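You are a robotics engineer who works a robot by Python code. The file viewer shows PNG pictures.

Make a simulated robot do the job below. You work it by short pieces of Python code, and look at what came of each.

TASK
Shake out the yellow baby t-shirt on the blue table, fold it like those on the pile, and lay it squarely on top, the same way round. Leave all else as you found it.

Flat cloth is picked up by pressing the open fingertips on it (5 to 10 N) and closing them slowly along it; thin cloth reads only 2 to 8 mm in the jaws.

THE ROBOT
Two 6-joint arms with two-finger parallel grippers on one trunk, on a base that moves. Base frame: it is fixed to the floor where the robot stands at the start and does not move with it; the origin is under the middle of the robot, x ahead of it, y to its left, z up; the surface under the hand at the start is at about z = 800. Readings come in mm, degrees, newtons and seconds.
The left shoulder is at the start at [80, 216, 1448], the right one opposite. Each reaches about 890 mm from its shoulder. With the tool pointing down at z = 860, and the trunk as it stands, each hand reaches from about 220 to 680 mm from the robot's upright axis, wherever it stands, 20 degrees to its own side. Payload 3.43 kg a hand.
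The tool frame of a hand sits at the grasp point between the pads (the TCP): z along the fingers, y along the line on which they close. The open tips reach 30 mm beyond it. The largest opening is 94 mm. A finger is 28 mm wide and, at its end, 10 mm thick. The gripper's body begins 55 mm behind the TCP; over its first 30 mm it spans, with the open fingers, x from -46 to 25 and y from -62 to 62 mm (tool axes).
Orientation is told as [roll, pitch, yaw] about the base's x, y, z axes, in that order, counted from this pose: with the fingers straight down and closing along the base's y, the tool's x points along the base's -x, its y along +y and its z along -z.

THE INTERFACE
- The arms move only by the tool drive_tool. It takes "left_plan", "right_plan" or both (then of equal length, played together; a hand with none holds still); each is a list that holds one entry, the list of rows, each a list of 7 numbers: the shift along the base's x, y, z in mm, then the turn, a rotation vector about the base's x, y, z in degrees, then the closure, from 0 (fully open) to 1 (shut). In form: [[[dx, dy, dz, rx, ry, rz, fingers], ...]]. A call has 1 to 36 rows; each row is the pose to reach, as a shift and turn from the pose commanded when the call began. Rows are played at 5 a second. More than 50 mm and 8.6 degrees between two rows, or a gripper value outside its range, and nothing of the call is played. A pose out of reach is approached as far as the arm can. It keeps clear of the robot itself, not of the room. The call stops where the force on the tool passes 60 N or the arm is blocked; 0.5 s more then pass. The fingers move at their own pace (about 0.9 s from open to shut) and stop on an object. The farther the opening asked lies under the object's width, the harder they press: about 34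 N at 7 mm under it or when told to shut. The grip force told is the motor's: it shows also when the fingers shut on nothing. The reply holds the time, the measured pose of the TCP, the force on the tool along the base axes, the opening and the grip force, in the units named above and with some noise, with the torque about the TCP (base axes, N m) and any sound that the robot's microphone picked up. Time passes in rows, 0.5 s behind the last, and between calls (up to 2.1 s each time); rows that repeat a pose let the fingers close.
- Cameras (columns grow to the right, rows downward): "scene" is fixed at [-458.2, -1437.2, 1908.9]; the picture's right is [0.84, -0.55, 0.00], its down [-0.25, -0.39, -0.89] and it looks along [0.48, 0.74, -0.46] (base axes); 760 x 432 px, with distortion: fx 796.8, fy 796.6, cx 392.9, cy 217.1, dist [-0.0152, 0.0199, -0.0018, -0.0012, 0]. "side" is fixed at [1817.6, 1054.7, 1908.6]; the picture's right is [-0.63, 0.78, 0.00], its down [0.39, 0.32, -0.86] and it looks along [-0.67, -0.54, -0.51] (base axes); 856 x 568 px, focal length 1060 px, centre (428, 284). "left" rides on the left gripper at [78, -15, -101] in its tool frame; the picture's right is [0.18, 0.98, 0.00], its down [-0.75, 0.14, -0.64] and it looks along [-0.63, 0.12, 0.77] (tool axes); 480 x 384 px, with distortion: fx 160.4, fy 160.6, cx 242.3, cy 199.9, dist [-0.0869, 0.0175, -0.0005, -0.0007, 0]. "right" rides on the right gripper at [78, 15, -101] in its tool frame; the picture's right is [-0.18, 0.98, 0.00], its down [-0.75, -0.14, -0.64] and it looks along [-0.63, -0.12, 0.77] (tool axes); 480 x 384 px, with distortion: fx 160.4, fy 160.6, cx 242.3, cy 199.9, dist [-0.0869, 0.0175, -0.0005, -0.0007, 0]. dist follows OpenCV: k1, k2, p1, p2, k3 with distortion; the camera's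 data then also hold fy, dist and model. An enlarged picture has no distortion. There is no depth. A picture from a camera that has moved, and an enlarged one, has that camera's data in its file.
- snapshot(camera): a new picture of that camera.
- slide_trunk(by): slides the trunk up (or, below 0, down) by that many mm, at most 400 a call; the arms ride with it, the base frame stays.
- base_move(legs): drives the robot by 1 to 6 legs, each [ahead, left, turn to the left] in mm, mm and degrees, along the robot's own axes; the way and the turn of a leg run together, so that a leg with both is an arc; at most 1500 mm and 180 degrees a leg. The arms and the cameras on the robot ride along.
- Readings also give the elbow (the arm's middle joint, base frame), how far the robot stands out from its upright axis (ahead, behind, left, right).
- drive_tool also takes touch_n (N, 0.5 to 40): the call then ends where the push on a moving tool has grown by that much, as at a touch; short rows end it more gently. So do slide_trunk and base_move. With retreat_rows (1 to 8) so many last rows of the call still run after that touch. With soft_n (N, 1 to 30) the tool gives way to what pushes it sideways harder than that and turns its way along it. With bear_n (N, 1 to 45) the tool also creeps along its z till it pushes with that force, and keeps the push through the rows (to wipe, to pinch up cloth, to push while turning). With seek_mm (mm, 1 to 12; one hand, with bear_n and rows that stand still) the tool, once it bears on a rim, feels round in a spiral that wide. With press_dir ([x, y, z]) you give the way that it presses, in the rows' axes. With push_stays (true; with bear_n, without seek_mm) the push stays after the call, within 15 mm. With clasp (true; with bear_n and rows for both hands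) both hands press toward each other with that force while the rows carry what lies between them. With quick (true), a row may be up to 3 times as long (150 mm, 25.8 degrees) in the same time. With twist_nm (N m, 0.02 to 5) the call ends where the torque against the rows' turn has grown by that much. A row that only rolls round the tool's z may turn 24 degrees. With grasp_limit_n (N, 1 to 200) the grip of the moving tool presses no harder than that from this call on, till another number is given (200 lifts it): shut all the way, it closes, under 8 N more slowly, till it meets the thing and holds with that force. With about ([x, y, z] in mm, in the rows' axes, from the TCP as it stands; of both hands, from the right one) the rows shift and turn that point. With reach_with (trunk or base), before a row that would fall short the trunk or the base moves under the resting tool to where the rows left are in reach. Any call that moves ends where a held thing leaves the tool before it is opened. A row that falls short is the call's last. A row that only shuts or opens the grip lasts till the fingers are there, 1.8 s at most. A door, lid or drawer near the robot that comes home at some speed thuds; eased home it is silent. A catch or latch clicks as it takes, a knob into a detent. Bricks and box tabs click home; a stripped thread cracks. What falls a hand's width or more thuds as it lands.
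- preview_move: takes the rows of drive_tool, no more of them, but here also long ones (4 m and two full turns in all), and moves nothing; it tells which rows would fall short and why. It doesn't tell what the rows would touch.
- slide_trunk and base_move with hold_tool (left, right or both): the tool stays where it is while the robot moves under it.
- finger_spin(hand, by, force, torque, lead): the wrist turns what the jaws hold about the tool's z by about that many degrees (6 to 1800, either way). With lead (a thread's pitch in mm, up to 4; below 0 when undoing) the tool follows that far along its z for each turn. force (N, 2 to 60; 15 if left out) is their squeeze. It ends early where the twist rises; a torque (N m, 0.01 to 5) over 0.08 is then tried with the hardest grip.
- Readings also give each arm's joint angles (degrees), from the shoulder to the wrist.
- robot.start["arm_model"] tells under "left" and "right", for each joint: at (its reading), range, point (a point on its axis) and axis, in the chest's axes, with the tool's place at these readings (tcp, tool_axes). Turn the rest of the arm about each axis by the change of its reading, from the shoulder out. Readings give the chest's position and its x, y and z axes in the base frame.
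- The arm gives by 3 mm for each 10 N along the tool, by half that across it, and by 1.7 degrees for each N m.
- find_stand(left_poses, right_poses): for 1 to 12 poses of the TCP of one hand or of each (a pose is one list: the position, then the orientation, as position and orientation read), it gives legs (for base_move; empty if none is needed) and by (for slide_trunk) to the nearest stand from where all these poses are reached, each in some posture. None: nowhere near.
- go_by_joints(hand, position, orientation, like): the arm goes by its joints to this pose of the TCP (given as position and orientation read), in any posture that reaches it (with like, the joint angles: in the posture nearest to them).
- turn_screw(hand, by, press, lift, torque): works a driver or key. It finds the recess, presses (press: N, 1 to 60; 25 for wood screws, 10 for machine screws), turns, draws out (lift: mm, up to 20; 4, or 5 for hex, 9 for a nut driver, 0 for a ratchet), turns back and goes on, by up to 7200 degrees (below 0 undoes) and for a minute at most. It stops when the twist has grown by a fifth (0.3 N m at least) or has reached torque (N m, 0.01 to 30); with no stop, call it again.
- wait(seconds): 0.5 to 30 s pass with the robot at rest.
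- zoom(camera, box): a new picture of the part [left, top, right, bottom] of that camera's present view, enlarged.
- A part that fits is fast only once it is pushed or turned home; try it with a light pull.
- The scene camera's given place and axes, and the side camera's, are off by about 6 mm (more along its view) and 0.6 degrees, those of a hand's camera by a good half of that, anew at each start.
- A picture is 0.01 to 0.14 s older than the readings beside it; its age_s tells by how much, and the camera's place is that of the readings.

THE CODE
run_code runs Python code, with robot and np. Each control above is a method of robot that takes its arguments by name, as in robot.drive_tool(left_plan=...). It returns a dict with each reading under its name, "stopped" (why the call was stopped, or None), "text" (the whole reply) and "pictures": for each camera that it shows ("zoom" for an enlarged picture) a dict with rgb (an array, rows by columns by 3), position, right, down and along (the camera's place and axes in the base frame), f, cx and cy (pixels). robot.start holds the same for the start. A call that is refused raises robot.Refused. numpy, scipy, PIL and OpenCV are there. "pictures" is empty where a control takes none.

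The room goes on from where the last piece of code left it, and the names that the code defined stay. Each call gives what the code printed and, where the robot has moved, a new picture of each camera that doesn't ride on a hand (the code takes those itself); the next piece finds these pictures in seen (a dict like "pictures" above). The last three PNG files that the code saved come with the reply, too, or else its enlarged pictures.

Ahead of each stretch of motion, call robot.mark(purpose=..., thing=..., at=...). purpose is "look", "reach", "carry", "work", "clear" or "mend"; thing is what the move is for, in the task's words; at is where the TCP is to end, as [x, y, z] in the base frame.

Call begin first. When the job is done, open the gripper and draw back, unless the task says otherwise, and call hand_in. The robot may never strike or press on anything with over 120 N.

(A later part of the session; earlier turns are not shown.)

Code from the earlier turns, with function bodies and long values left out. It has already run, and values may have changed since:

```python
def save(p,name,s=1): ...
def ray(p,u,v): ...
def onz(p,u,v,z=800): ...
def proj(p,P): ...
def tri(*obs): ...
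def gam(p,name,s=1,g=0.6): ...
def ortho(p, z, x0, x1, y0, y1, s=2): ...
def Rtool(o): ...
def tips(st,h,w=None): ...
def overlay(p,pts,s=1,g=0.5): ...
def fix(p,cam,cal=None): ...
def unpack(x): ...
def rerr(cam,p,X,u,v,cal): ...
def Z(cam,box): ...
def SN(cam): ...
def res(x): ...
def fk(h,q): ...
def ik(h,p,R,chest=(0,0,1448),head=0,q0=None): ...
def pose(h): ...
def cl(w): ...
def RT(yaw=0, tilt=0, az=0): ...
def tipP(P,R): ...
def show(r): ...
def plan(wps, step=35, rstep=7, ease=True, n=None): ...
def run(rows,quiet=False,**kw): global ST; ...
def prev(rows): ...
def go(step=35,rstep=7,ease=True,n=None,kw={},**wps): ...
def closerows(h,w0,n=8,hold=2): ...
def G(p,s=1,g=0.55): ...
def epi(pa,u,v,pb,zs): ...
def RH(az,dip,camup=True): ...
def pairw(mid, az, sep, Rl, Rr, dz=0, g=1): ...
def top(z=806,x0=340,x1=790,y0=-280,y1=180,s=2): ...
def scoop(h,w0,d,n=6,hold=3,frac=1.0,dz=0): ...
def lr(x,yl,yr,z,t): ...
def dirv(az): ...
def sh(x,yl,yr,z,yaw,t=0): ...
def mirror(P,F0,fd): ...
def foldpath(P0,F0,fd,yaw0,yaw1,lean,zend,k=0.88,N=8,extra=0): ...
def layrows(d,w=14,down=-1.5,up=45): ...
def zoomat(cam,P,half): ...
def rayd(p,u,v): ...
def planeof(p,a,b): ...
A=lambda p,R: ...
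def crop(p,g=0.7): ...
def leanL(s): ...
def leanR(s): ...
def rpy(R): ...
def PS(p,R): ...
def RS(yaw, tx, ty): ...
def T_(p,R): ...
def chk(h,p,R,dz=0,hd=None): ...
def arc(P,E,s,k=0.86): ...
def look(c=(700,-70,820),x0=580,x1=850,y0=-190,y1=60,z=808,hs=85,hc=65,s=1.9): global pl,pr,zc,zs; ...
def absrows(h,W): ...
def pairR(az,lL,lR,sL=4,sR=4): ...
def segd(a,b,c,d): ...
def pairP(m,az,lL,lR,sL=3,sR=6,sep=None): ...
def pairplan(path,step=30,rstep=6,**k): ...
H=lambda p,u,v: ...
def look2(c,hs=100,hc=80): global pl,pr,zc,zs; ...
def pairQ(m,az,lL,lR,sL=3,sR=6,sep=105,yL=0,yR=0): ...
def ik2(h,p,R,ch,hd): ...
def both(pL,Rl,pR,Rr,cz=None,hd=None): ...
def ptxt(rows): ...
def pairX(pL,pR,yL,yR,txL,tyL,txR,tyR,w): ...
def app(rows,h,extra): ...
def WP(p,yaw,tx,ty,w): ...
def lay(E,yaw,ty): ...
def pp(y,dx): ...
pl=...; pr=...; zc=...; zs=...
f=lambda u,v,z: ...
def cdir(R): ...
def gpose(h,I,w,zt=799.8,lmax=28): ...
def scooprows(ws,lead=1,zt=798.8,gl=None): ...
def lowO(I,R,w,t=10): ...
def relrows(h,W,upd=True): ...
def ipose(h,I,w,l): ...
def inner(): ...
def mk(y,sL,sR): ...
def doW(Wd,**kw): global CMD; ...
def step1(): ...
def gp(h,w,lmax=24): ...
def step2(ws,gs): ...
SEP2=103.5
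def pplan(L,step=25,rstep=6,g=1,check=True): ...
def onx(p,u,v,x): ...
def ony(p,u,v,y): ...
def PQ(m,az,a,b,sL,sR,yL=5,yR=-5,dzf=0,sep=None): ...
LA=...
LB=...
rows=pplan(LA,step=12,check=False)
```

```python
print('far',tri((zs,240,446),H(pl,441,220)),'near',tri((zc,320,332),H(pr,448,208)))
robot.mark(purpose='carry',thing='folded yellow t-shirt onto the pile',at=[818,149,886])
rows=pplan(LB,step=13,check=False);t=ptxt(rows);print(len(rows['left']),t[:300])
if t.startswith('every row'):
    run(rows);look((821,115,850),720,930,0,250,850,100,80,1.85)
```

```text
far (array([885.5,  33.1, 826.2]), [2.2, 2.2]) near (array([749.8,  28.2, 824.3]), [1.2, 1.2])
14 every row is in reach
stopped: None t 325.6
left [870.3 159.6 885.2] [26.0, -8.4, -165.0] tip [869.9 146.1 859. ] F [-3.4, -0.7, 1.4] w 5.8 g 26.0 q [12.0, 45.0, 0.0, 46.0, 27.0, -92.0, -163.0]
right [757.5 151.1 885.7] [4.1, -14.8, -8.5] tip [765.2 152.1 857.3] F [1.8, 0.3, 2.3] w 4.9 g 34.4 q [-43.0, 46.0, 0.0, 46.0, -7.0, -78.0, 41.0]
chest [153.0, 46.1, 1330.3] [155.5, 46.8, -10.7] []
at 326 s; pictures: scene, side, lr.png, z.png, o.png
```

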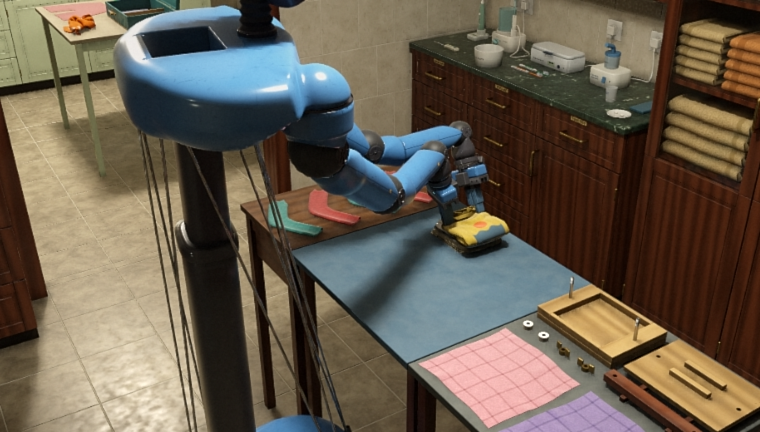

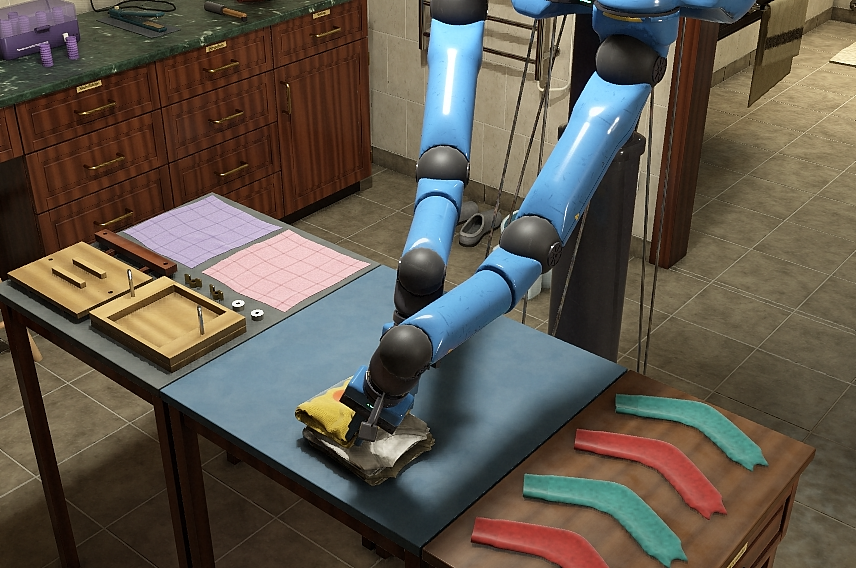

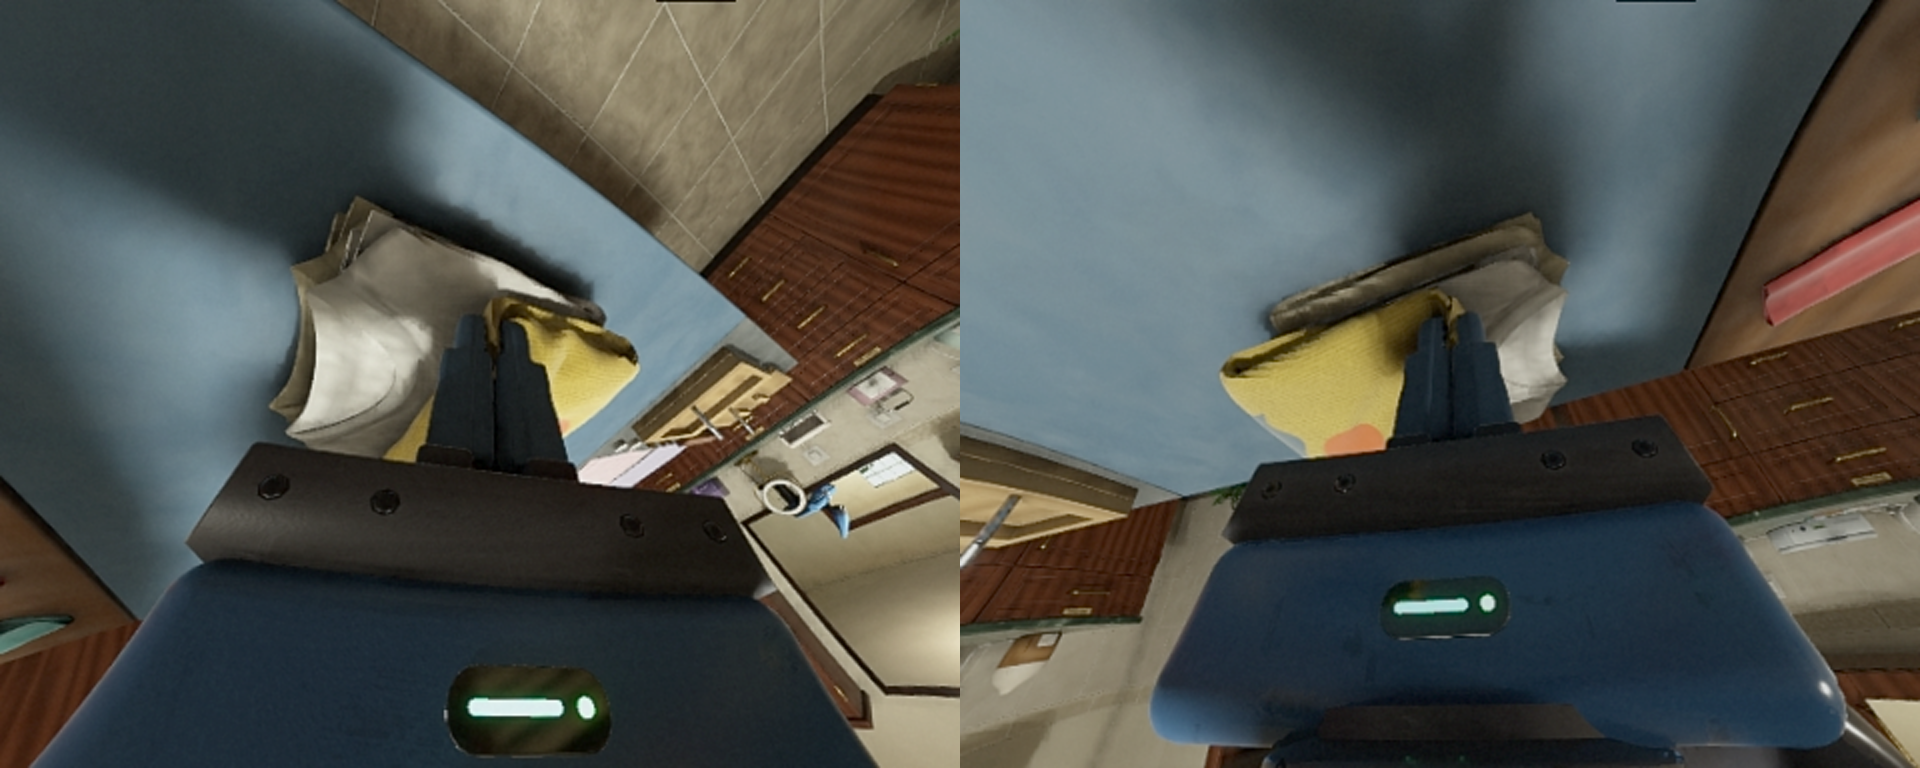

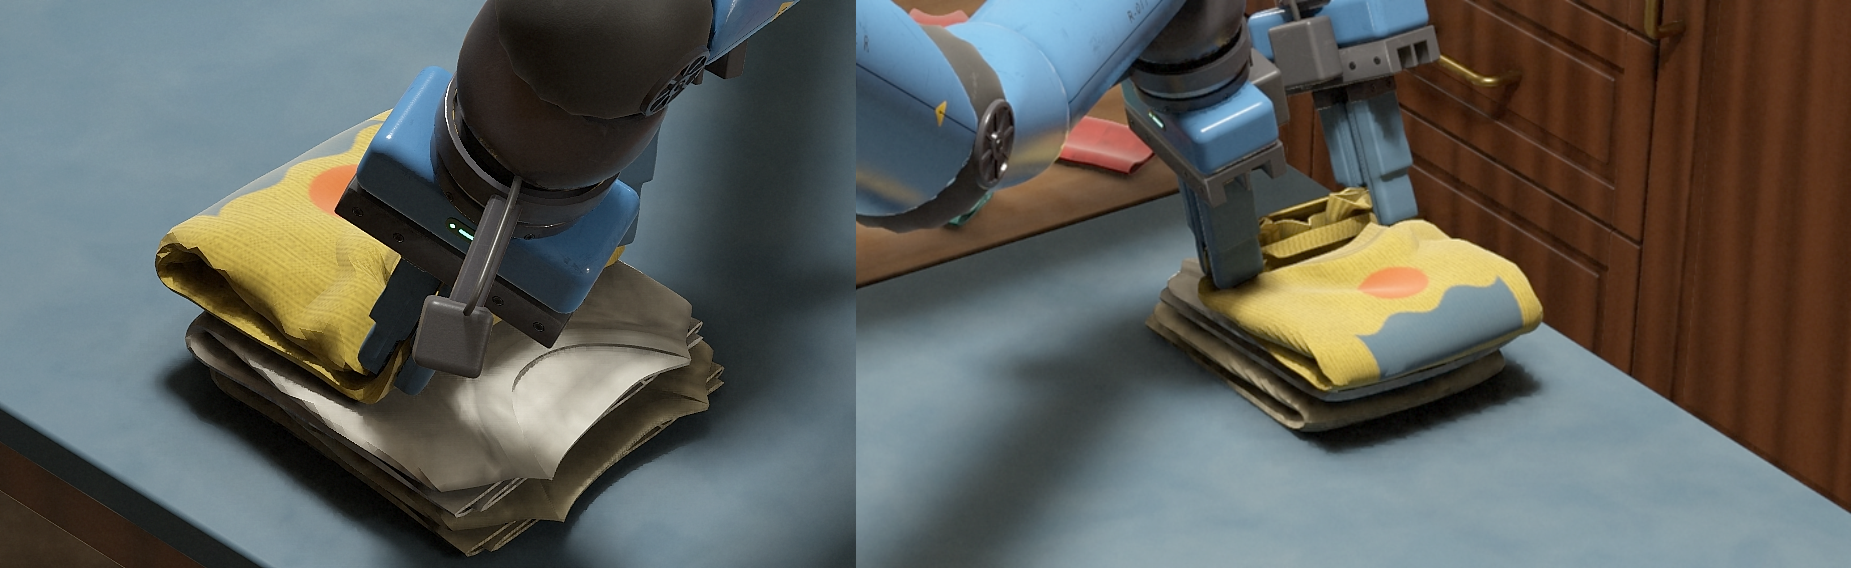

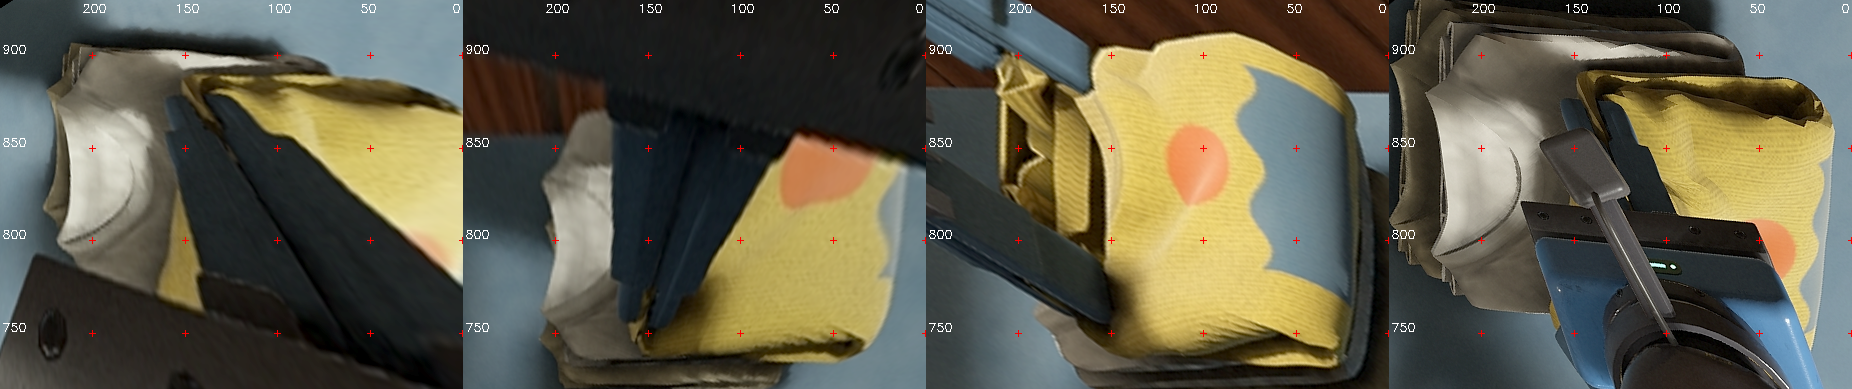

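```python
S=lambda u,v:(zc,(u-856)/995*760,v/568*432)
print('far',tri((zs,160,264),H(pl,636,360)),tri((zs,160,262),S(1541,312)))
print('near',tri(S(1338,385),H(pr,264,370)))
print('pile far corner',tri((zs,189,338),H(pl,603,317)))
print('pile collar far',tri((zs,553,479),H(pl,300,288)),'near',tri((zs,690,362),H(pr,1565-960,293)))
print('sun',tri(S(1393,283),(zs,338,190)))
gam(zs,'zs.png',1.3,.6);gam(zc,'zc.png',1.5,.6)
```

```text
far (array([880.6,  26.4, 857. ]), [3.6, 3.6]) (array([882.4,  26.3, 854.7]), [0.0, 0.0])
near (array([744.8,  32.2, 847.6]), [1.2, 1.2])
pile far corner (array([887.4,  45.6, 829.7]), [0.6, 0.6])
pile collar far (array([866.1, 219.5, 835.2]), [0.2, 0.2]) near (array([777.2, 213.4, 833.4]), [0.7, 0.7])
sun (array([816.2,  68.4, 872.8]), [4.1, 4.1])
at 326 s; pictures: zs.png, zc.png
```

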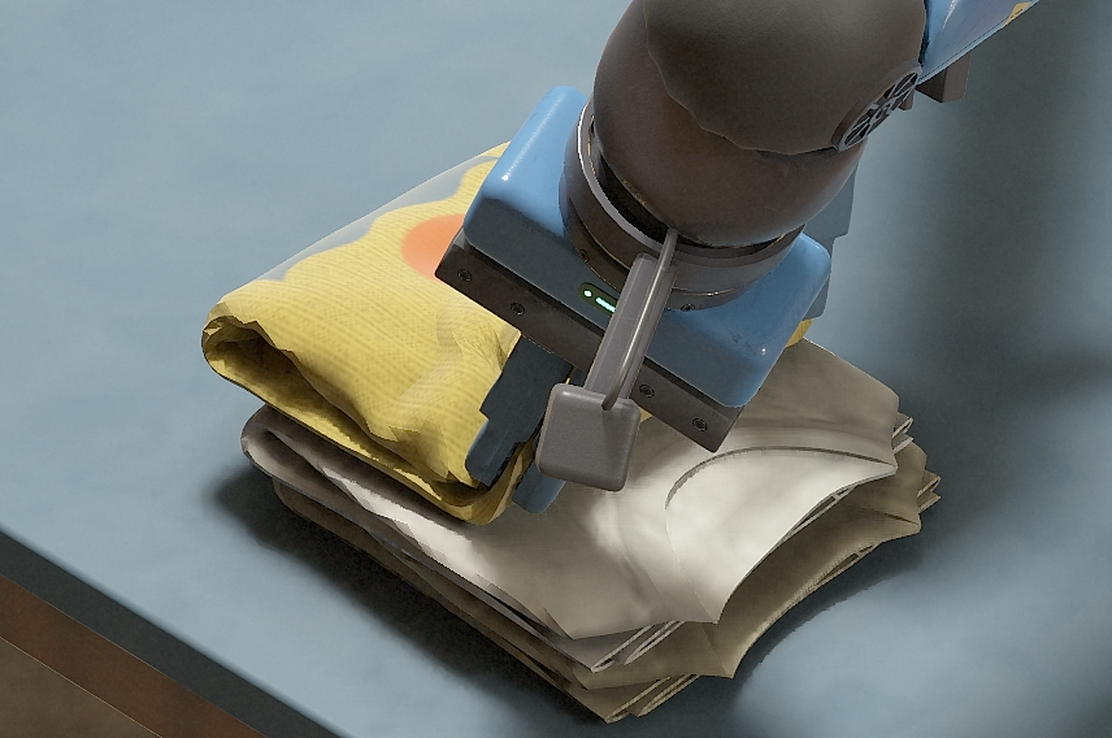

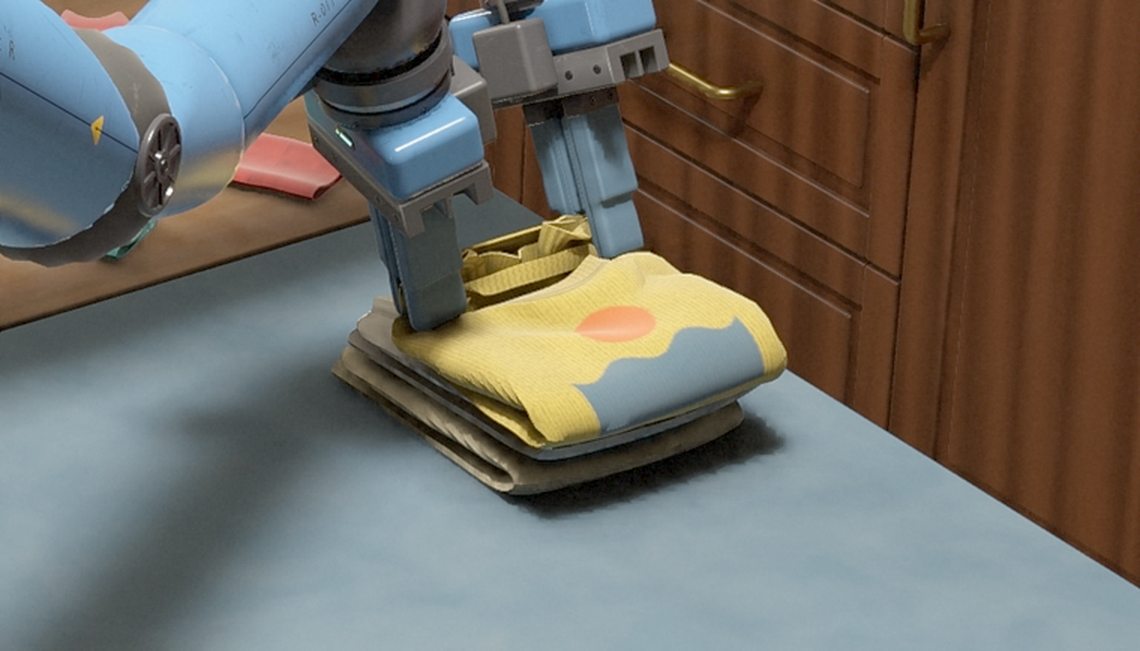

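```python
def cy(R):
    c=R[:,1];return c if c[1]>0 else -c
def rel_plan(seq,step=8,rstep=4,hold=0):
    # seq: (IL,IR,az,lL,lR,sL,sR,yL,yR,w,wcmd) with I the inner edge of the -y fingertip
    Wd={'left':[],'right':[]}
    for IL,IR,az,a,b,sL,sR,yL,yR,w,g in seq:
        _,Rl,_,Rr=pairQ([0,0,0],az,a,b,sL=sL,sR=sR,yL=yL,yR=yR)
        pL=np.array(IL)+cy(Rl)*w/2;pR=np.array(IR)+cy(Rr)*w/2
        both(pL,Rl,pR,Rr)
        Wd['left'].append((T_(pL,Rl),Rl,cl(g)));Wd['right'].append((T_(pR,Rr),Rr,cl(g)))
    rows=plan(Wd,step=step,rstep=rstep)
    for h in rows:
        for _ in range(hold): rows[h]=np.vstack([rows[h],rows[h][-1]])
    return rows
r1=rel_plan([([874,155,862],[769.5,155,860],0,25,-2,-1,15,17,-7,5.5,0)],step=5)
t=ptxt(r1);print(t[:300])
if t.startswith('every row'):
    robot.mark(purpose='carry',thing='folded yellow t-shirt onto the pile',at=[820,162,889])
    run(r1);look((821,115,850),720,930,0,250,850,100,80,1.85)
```

```text
[873. 157. 861.] [770. 158. 860.] L [  48.   25.  -92. -163.] 0.0 R [ 42.  -7. -77.  40.] 0.0 clear 103
every row is in reach
stopped: None t 327.5
left [872.6 169.9 887.3] [24.3, -6.3, -163.8] tip [873.2 157.4 860.6] F [-1.8, -1.5, -0.6] w 5.8 g 26.2 q [12.0, 44.0, 0.0, 49.0, 25.0, -92.0, -163.0]
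right [761.7 156.4 889. ] [4.1, -14.7, -7.9] tip [769.4 157.5 860.5] F [1.6, 0.8, 0.9] w 4.9 g 34.0 q [-43.0, 48.0, 0.0, 43.0, -6.0, -78.0, 40.0]
chest [153.0, 46.1, 1330.3] [155.5, 46.8, -10.7] []
at 328 s; pictures: scene, side, lr.png, z.png, o.png
```

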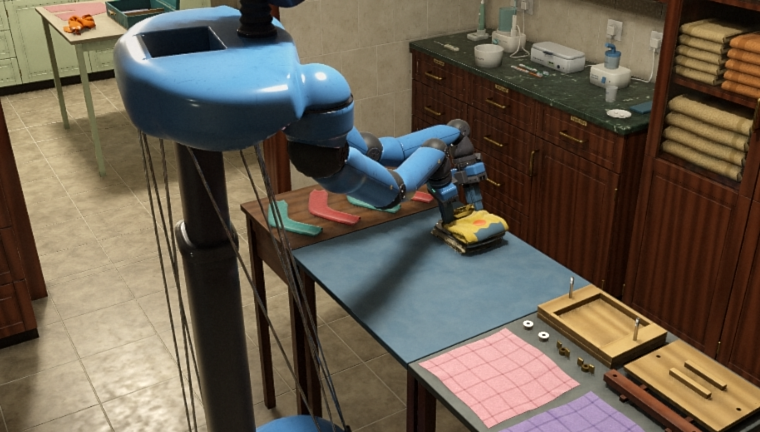

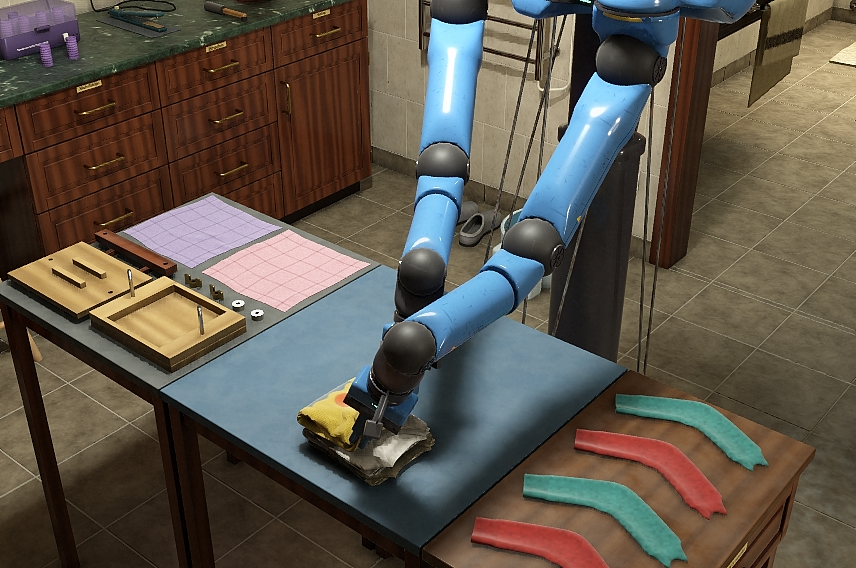

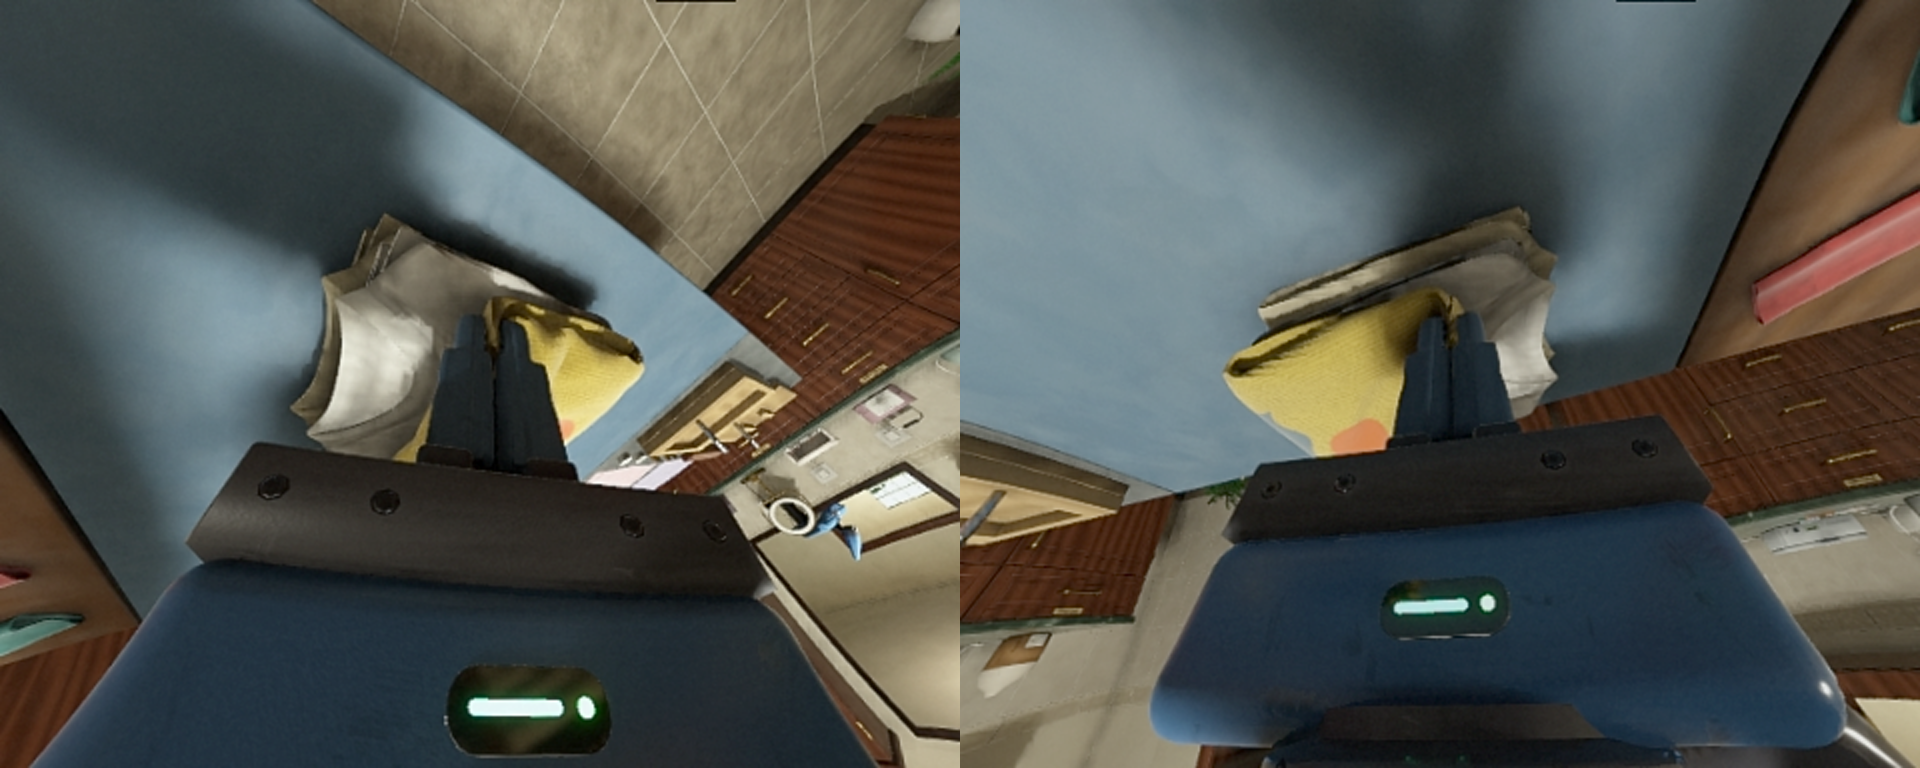

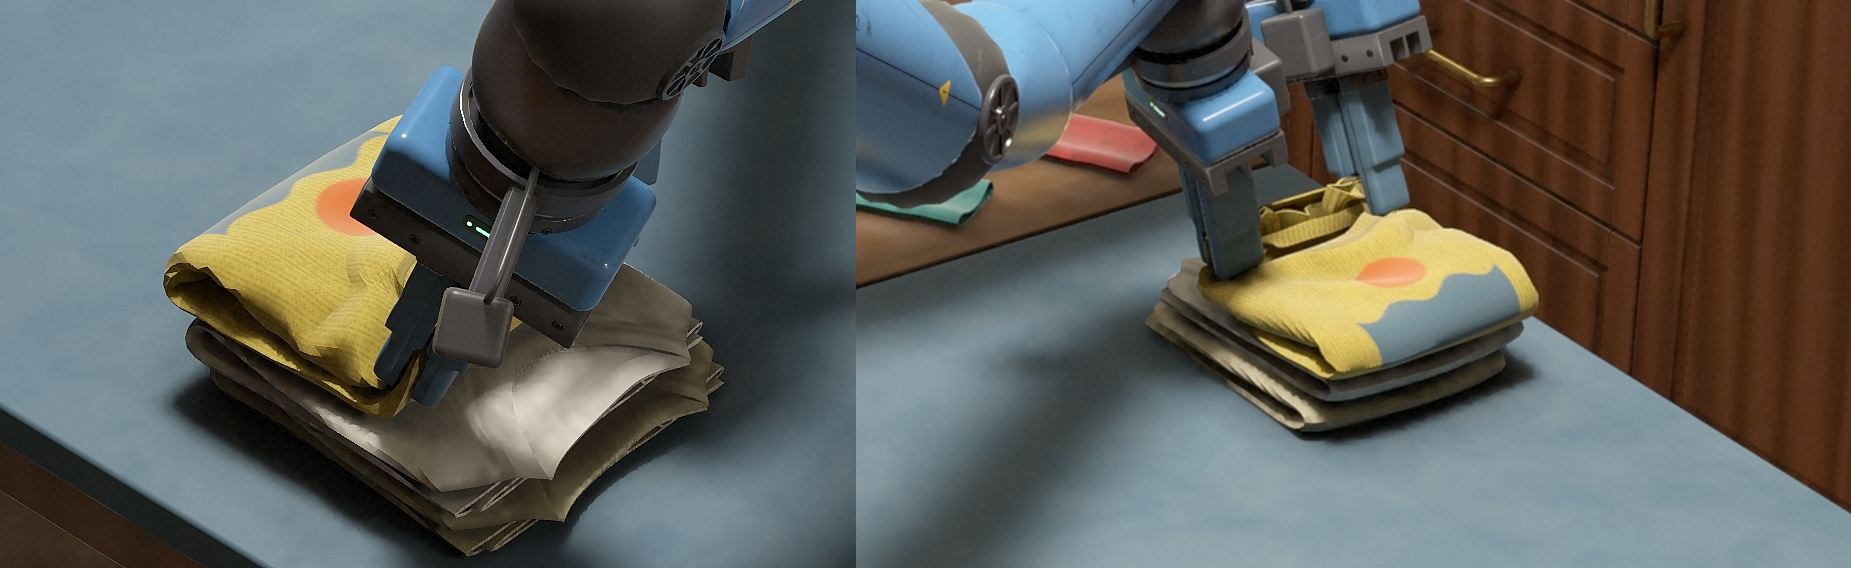

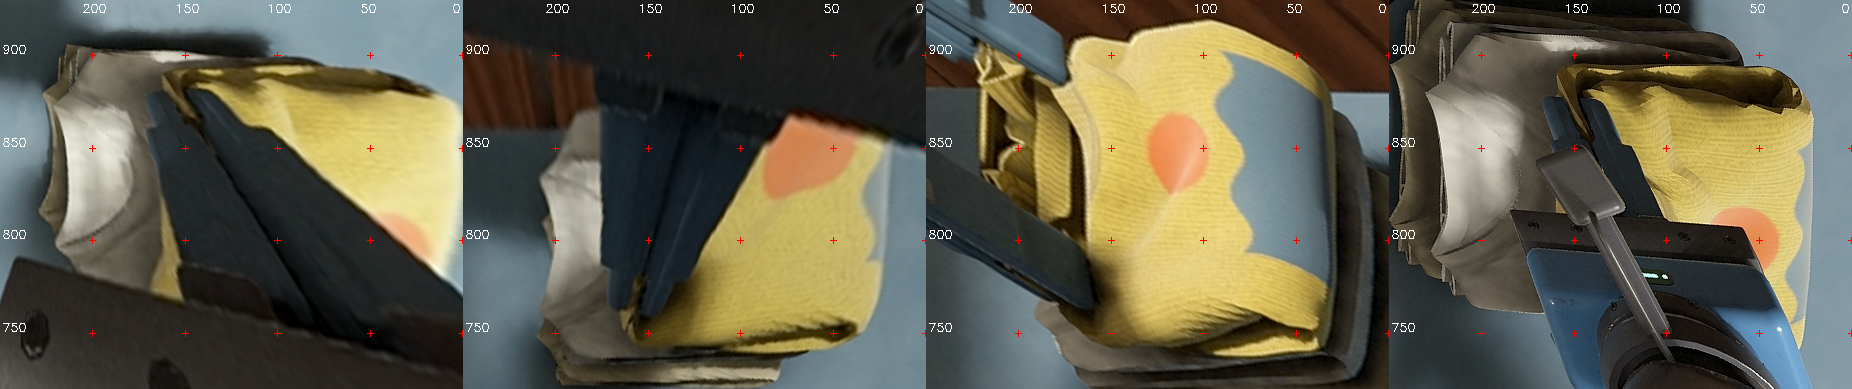

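```python
print('far',tri((zs,167,275),S(1537,298)),'near',tri(S(1342,371),H(pr,268,368)))
seq=[([874,155,862],[769.5,155,860],0,23,-2,-1,15,17,-7,10,18),
     ([874,157,862],[769.5,157,860],0,17,-3,-1,15,17,-7,24,34),
     ([874,163,862],[769.5,163,861],0,13,-5,-1,15,17,-7,34,36),
     ([874,177,864],[769.5,177,863],0,12,-6,-1,15,17,-7,36,36),
     ([874,186,872],[769.5,186,872],0,12,-6,-1,15,17,-7,36,36),
     ([874,184,892],[769.5,184,892],0,12,-6,-1,15,17,-7,36,36)]
r2=rel_plan(seq,step=7,rstep=3)
t=ptxt(r2);print(len(r2['left']),t[:500])
if t.startswith('every row'):
    robot.mark(purpose='clear',thing='folded yellow t-shirt',at=[820,202,920])
    run(r2);look((821,135,850),720,930,0,250,850,100,80,1.85)
```

```text
far (array([888.5,  36.8, 856.9]), [0.2, 0.2]) near (array([751.5,  38.7, 850.2]), [2.3, 2.3])
[873. 159. 860.] [770. 160. 860.] L [  49.   23.  -92. -162.] 0.0 R [ 41.  -7. -77.  41.] 0.0 clear 97
[870. 168. 859.] [771. 169. 861.] L [  52.   17.  -93. -161.] 0.0 R [ 39.  -6. -75.  41.] 0.0 clear 81
[869. 179. 858.] [772. 180. 863.] L [  53.   13.  -95. -161.] 0.0 R [ 38.  -4. -74.  42.] 0.0 clear 75
[869. 194. 860.] [772. 195. 865.] L [  54.   12.  -95. -162.] 0.0 R [ 34.  -4. -71.  43.] 0.0 clear 71
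[869. 203. 868.] [772. 204. 874.] L [  55.   12.  -97. -162.] 0.0 R [ 32.  -4. -72.  43.] 0.0 clear 69
[869. 201. 888.] [772. 202. 894.] L [  58.   12. -100. -161.] 0.0 R [ 39.  -4. -77.  43.] 0.0 clear 68
12 left hand would fall short: row 4, 5 (row 4: the arm would meet the other arm; short by 5.0 mm and 2.0 degrees; another posture of the arm reaches the last pose; with reach_with the robot looks for a place from which the rows are in reach)
right hand would fall short: row 5, 6, 7, 8, 9, 10, 11 (row 5: the arm would meet the other arm; short by 7.0 mm and 1.0 degrees; the last pose is in reach with the trunk moved by -200.0 mm; with reach_with the robot looks for a place from which the rows are i
at 328 s; pictures: scene, side
```

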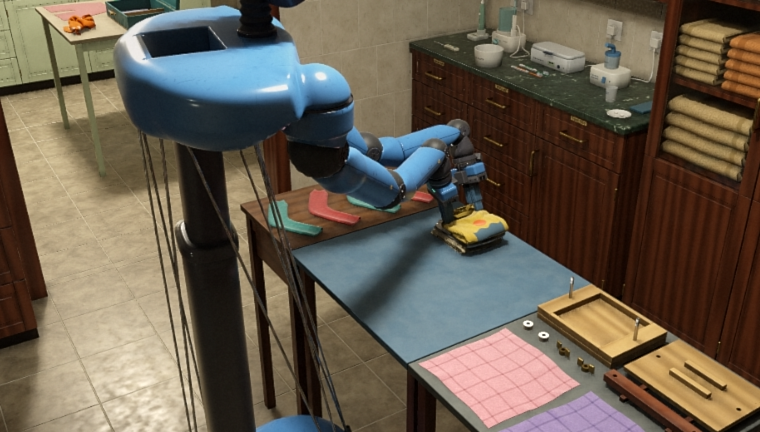

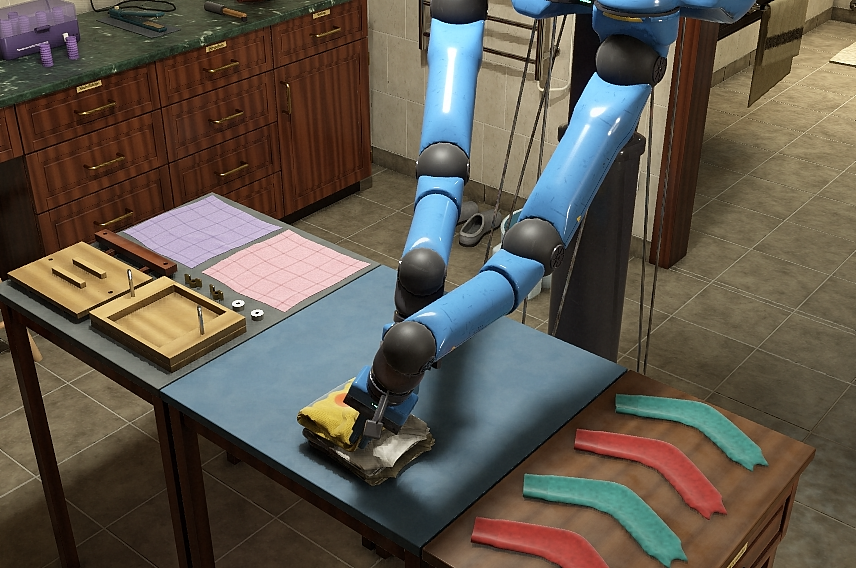

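```python
seq=[([874,155,862],[769.5,155,860],0,25,-3,-1,15,17,-7,10,18),
     ([874,157,863],[769.5,157,860],0,25,-4,-1,15,17,-7,22,30),
     ([875,164,863],[769,163,861],0,25,-5,-1,15,17,-7,30,32),
     ([876,178,864],[769,177,863],0,25,-6,-1,15,18,-7,32,32),
     ([876,189,872],[769,187,872],0,25,-6,-1,15,19,-7,32,32),
     ([876,190,895],[769,186,895],0,25,-6,-1,15,19,-7,32,32)]
r2=rel_plan(seq,step=7,rstep=3)
t=ptxt(r2);print(len(r2['left']),t[:500])
if t.startswith('every row'):
    robot.mark(purpose='clear',thing='folded yellow t-shirt',at=[820,208,920])
    run(r2);look((821,135,850),720,930,0,250,850,100,80,1.85)
```

```text
[873. 159. 860.] [770. 160. 860.] L [  48.   25.  -92. -163.] 0.0 R [ 43.  -6. -77.  40.] 0.0 clear 106
[871. 167. 859.] [771. 168. 861.] L [  49.   25.  -92. -164.] 0.0 R [ 41.  -5. -76.  41.] 0.0 clear 107
[871. 177. 857.] [771. 178. 863.] L [  48.   25.  -92. -165.] 0.0 R [ 39.  -4. -74.  41.] 0.0 clear 108
[871. 192. 857.] [771. 193. 865.] L [  48.   25.  -93. -165.] 0.0 R [ 35.  -4. -72.  42.] 0.0 clear 108
[871. 203. 866.] [771. 203. 874.] L [  49.   25.  -94. -165.] 0.0 R [ 33.  -4. -72.  43.] 0.0 clear 105
[871. 204. 889.] [771. 202. 897.] L [  53.   25.  -98. -163.] 0.0 R [ 40.  -4. -77.  43.] 0.0 clear 107
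12 every row is in reach
stopped: None t 330.5
left [870.6 216.5 915. ] [24.1, -6.6, -162.4] tip [871.3 204.1 888.2] F [-1.1, -0.3, 0.2] w 31.3 g 0.0 q [17.0, 44.0, 0.0, 54.0, 25.0, -98.0, -163.0]
right [763.3 198.1 925. ] [8.0, -13.7, -8.7] tip [770.8 201.1 896.6] F [1.8, 0.7, 0.5] w 31.1 g 0.0 q [-45.0, 53.0, 0.0, 40.0, -4.0, -78.0, 43.0]
chest [153.1, 46.2, 1330.3] [155.5, 46.8, -10.7] []
at 330 s; pictures: scene, side, lr.png, z.png, o.png
```

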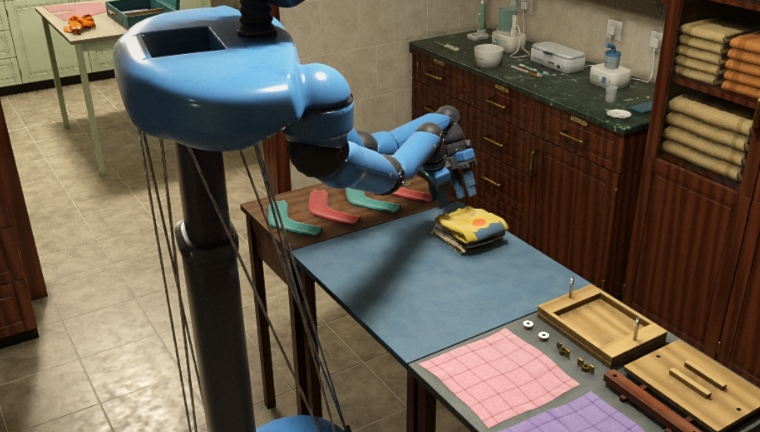

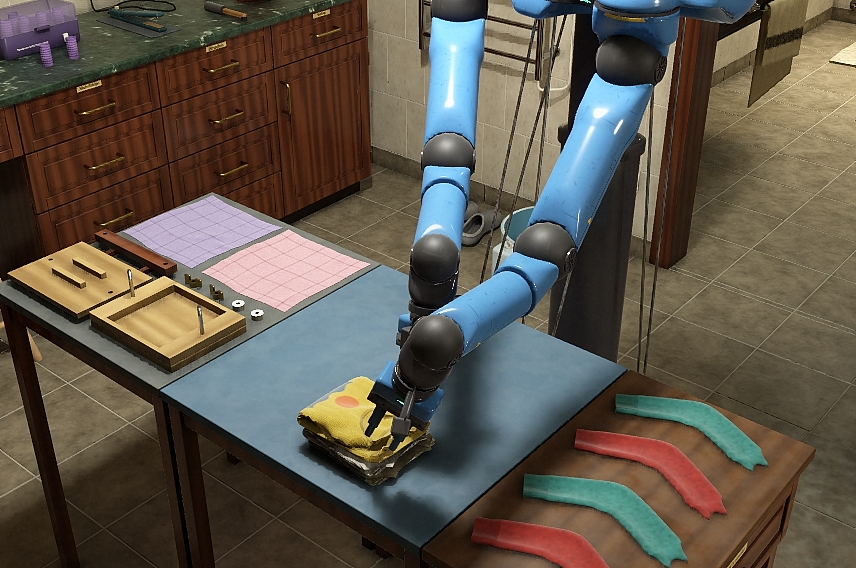

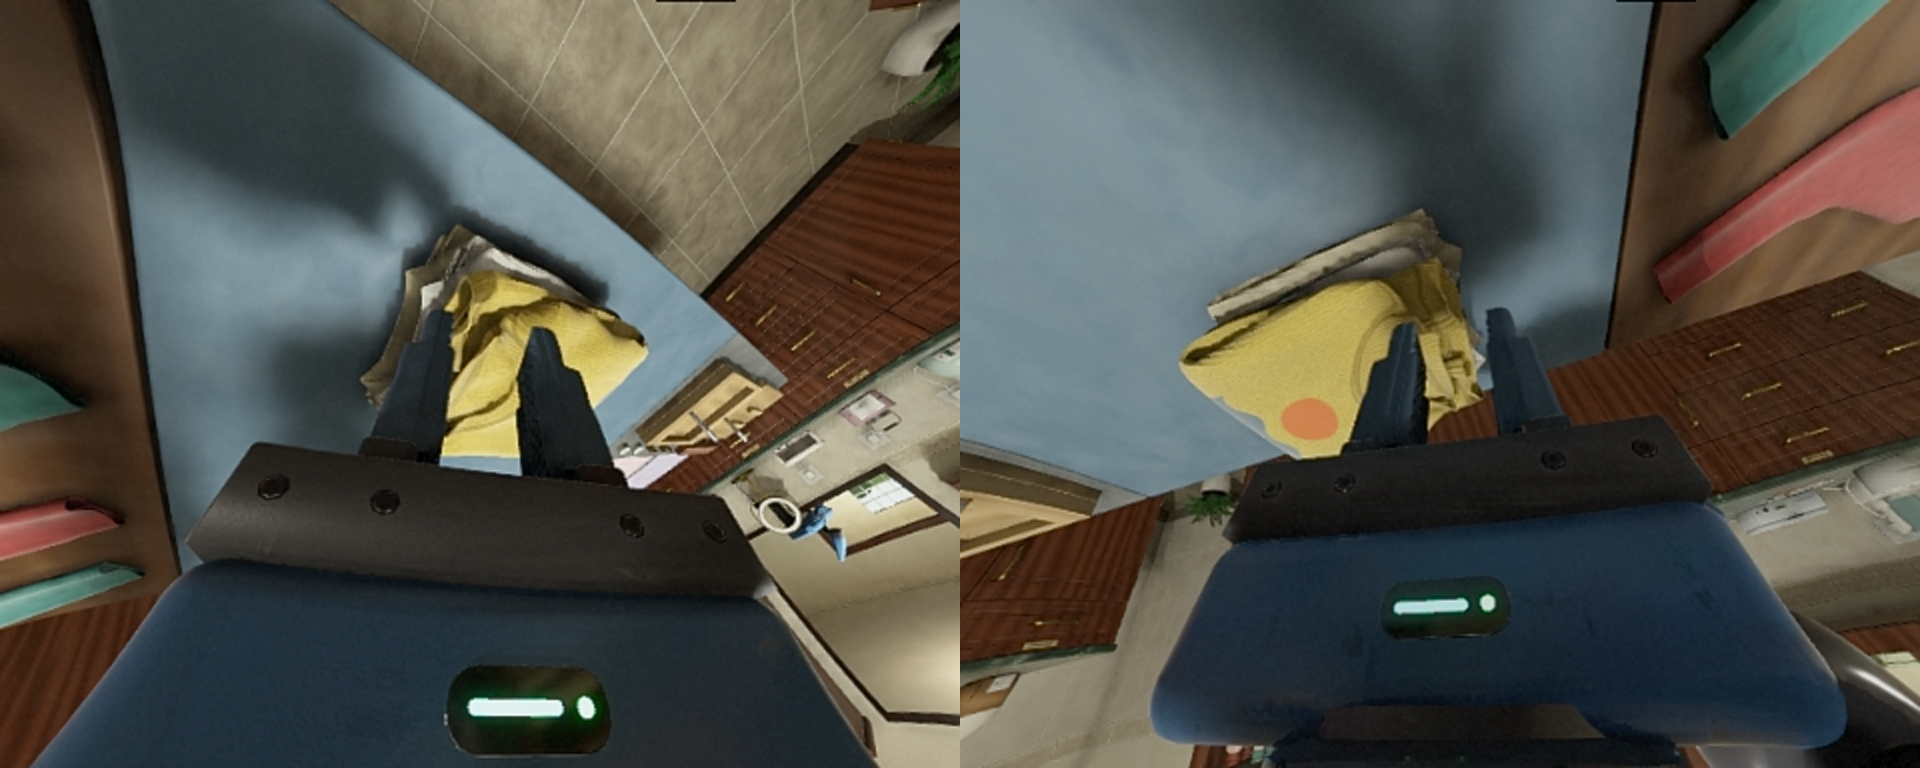

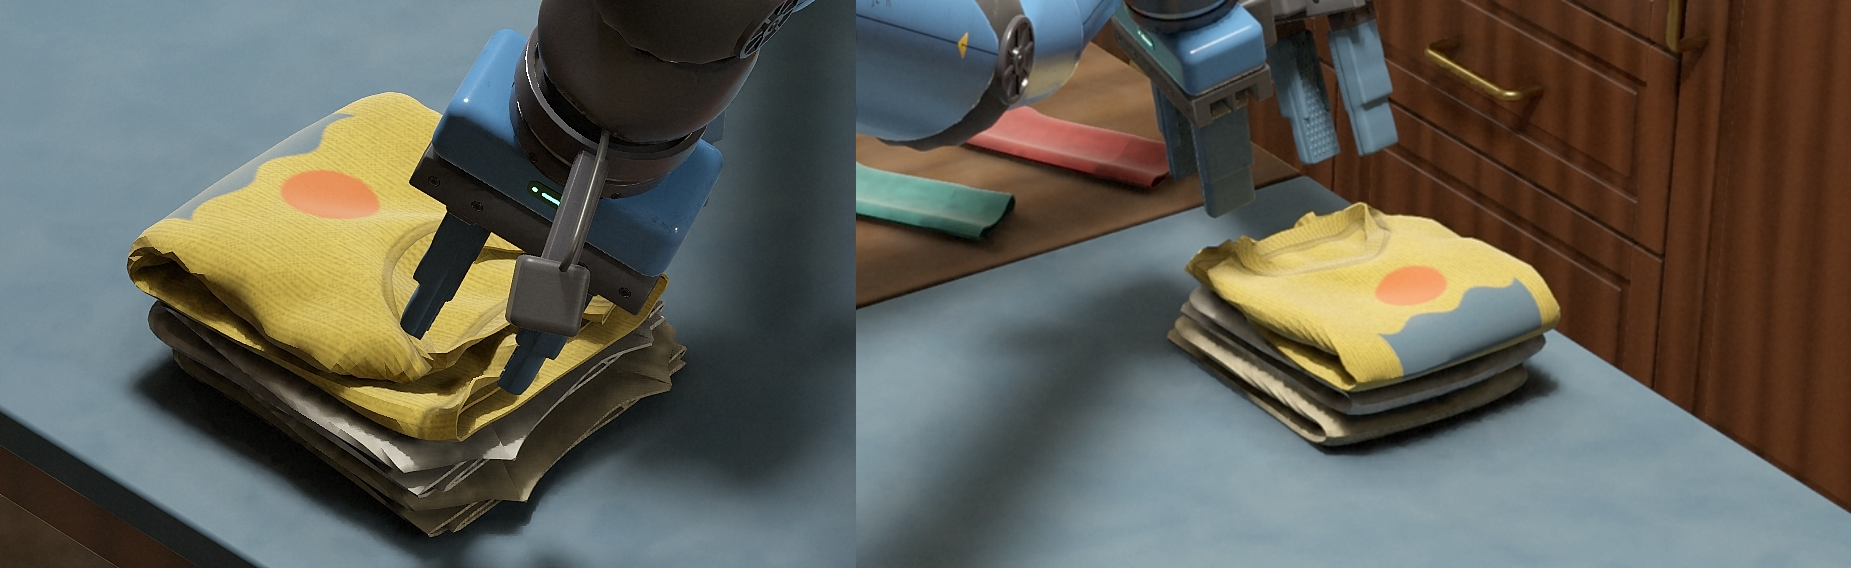

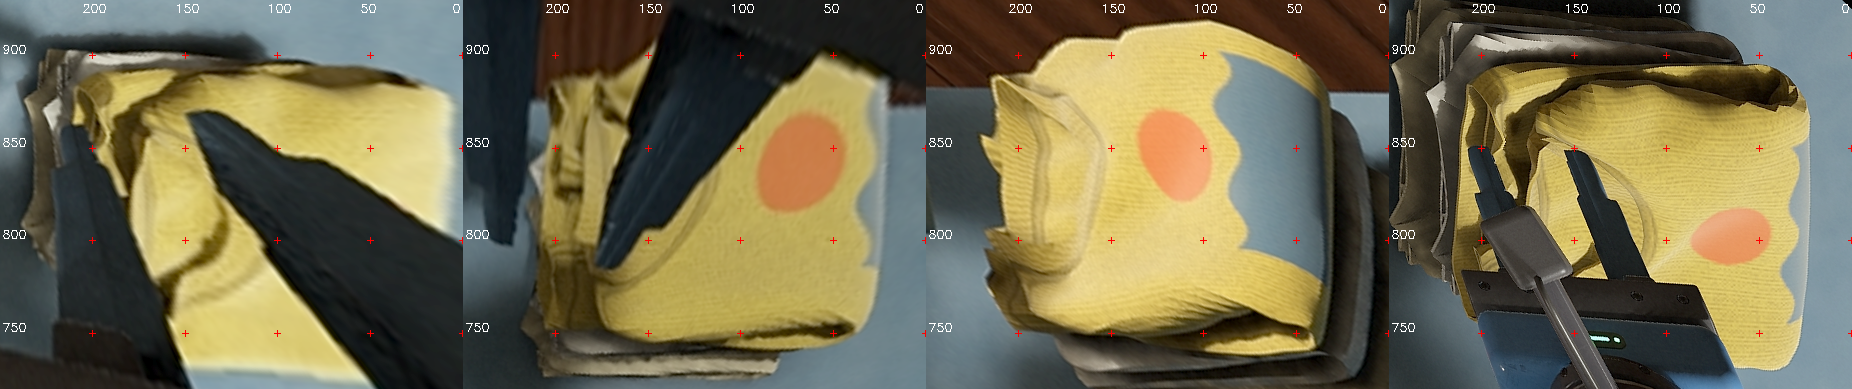

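```python
za=zoomat('side',(835,175,862),58);zb=zoomat('scene',(821,165,862),45)
gam(za,'za5.png',1.4,.6);gam(zb,'zb5.png',1.6,.7)
zl=Z('left',[185,120,305,230]);zr=Z('right',[170,115,290,225])
save({'rgb':np.hstack([G(zl,2,.7),G(zr,2,.55)])},'zl.png')
```

```text
at 330 s; pictures: za5.png, zb5.png, zl.png
```

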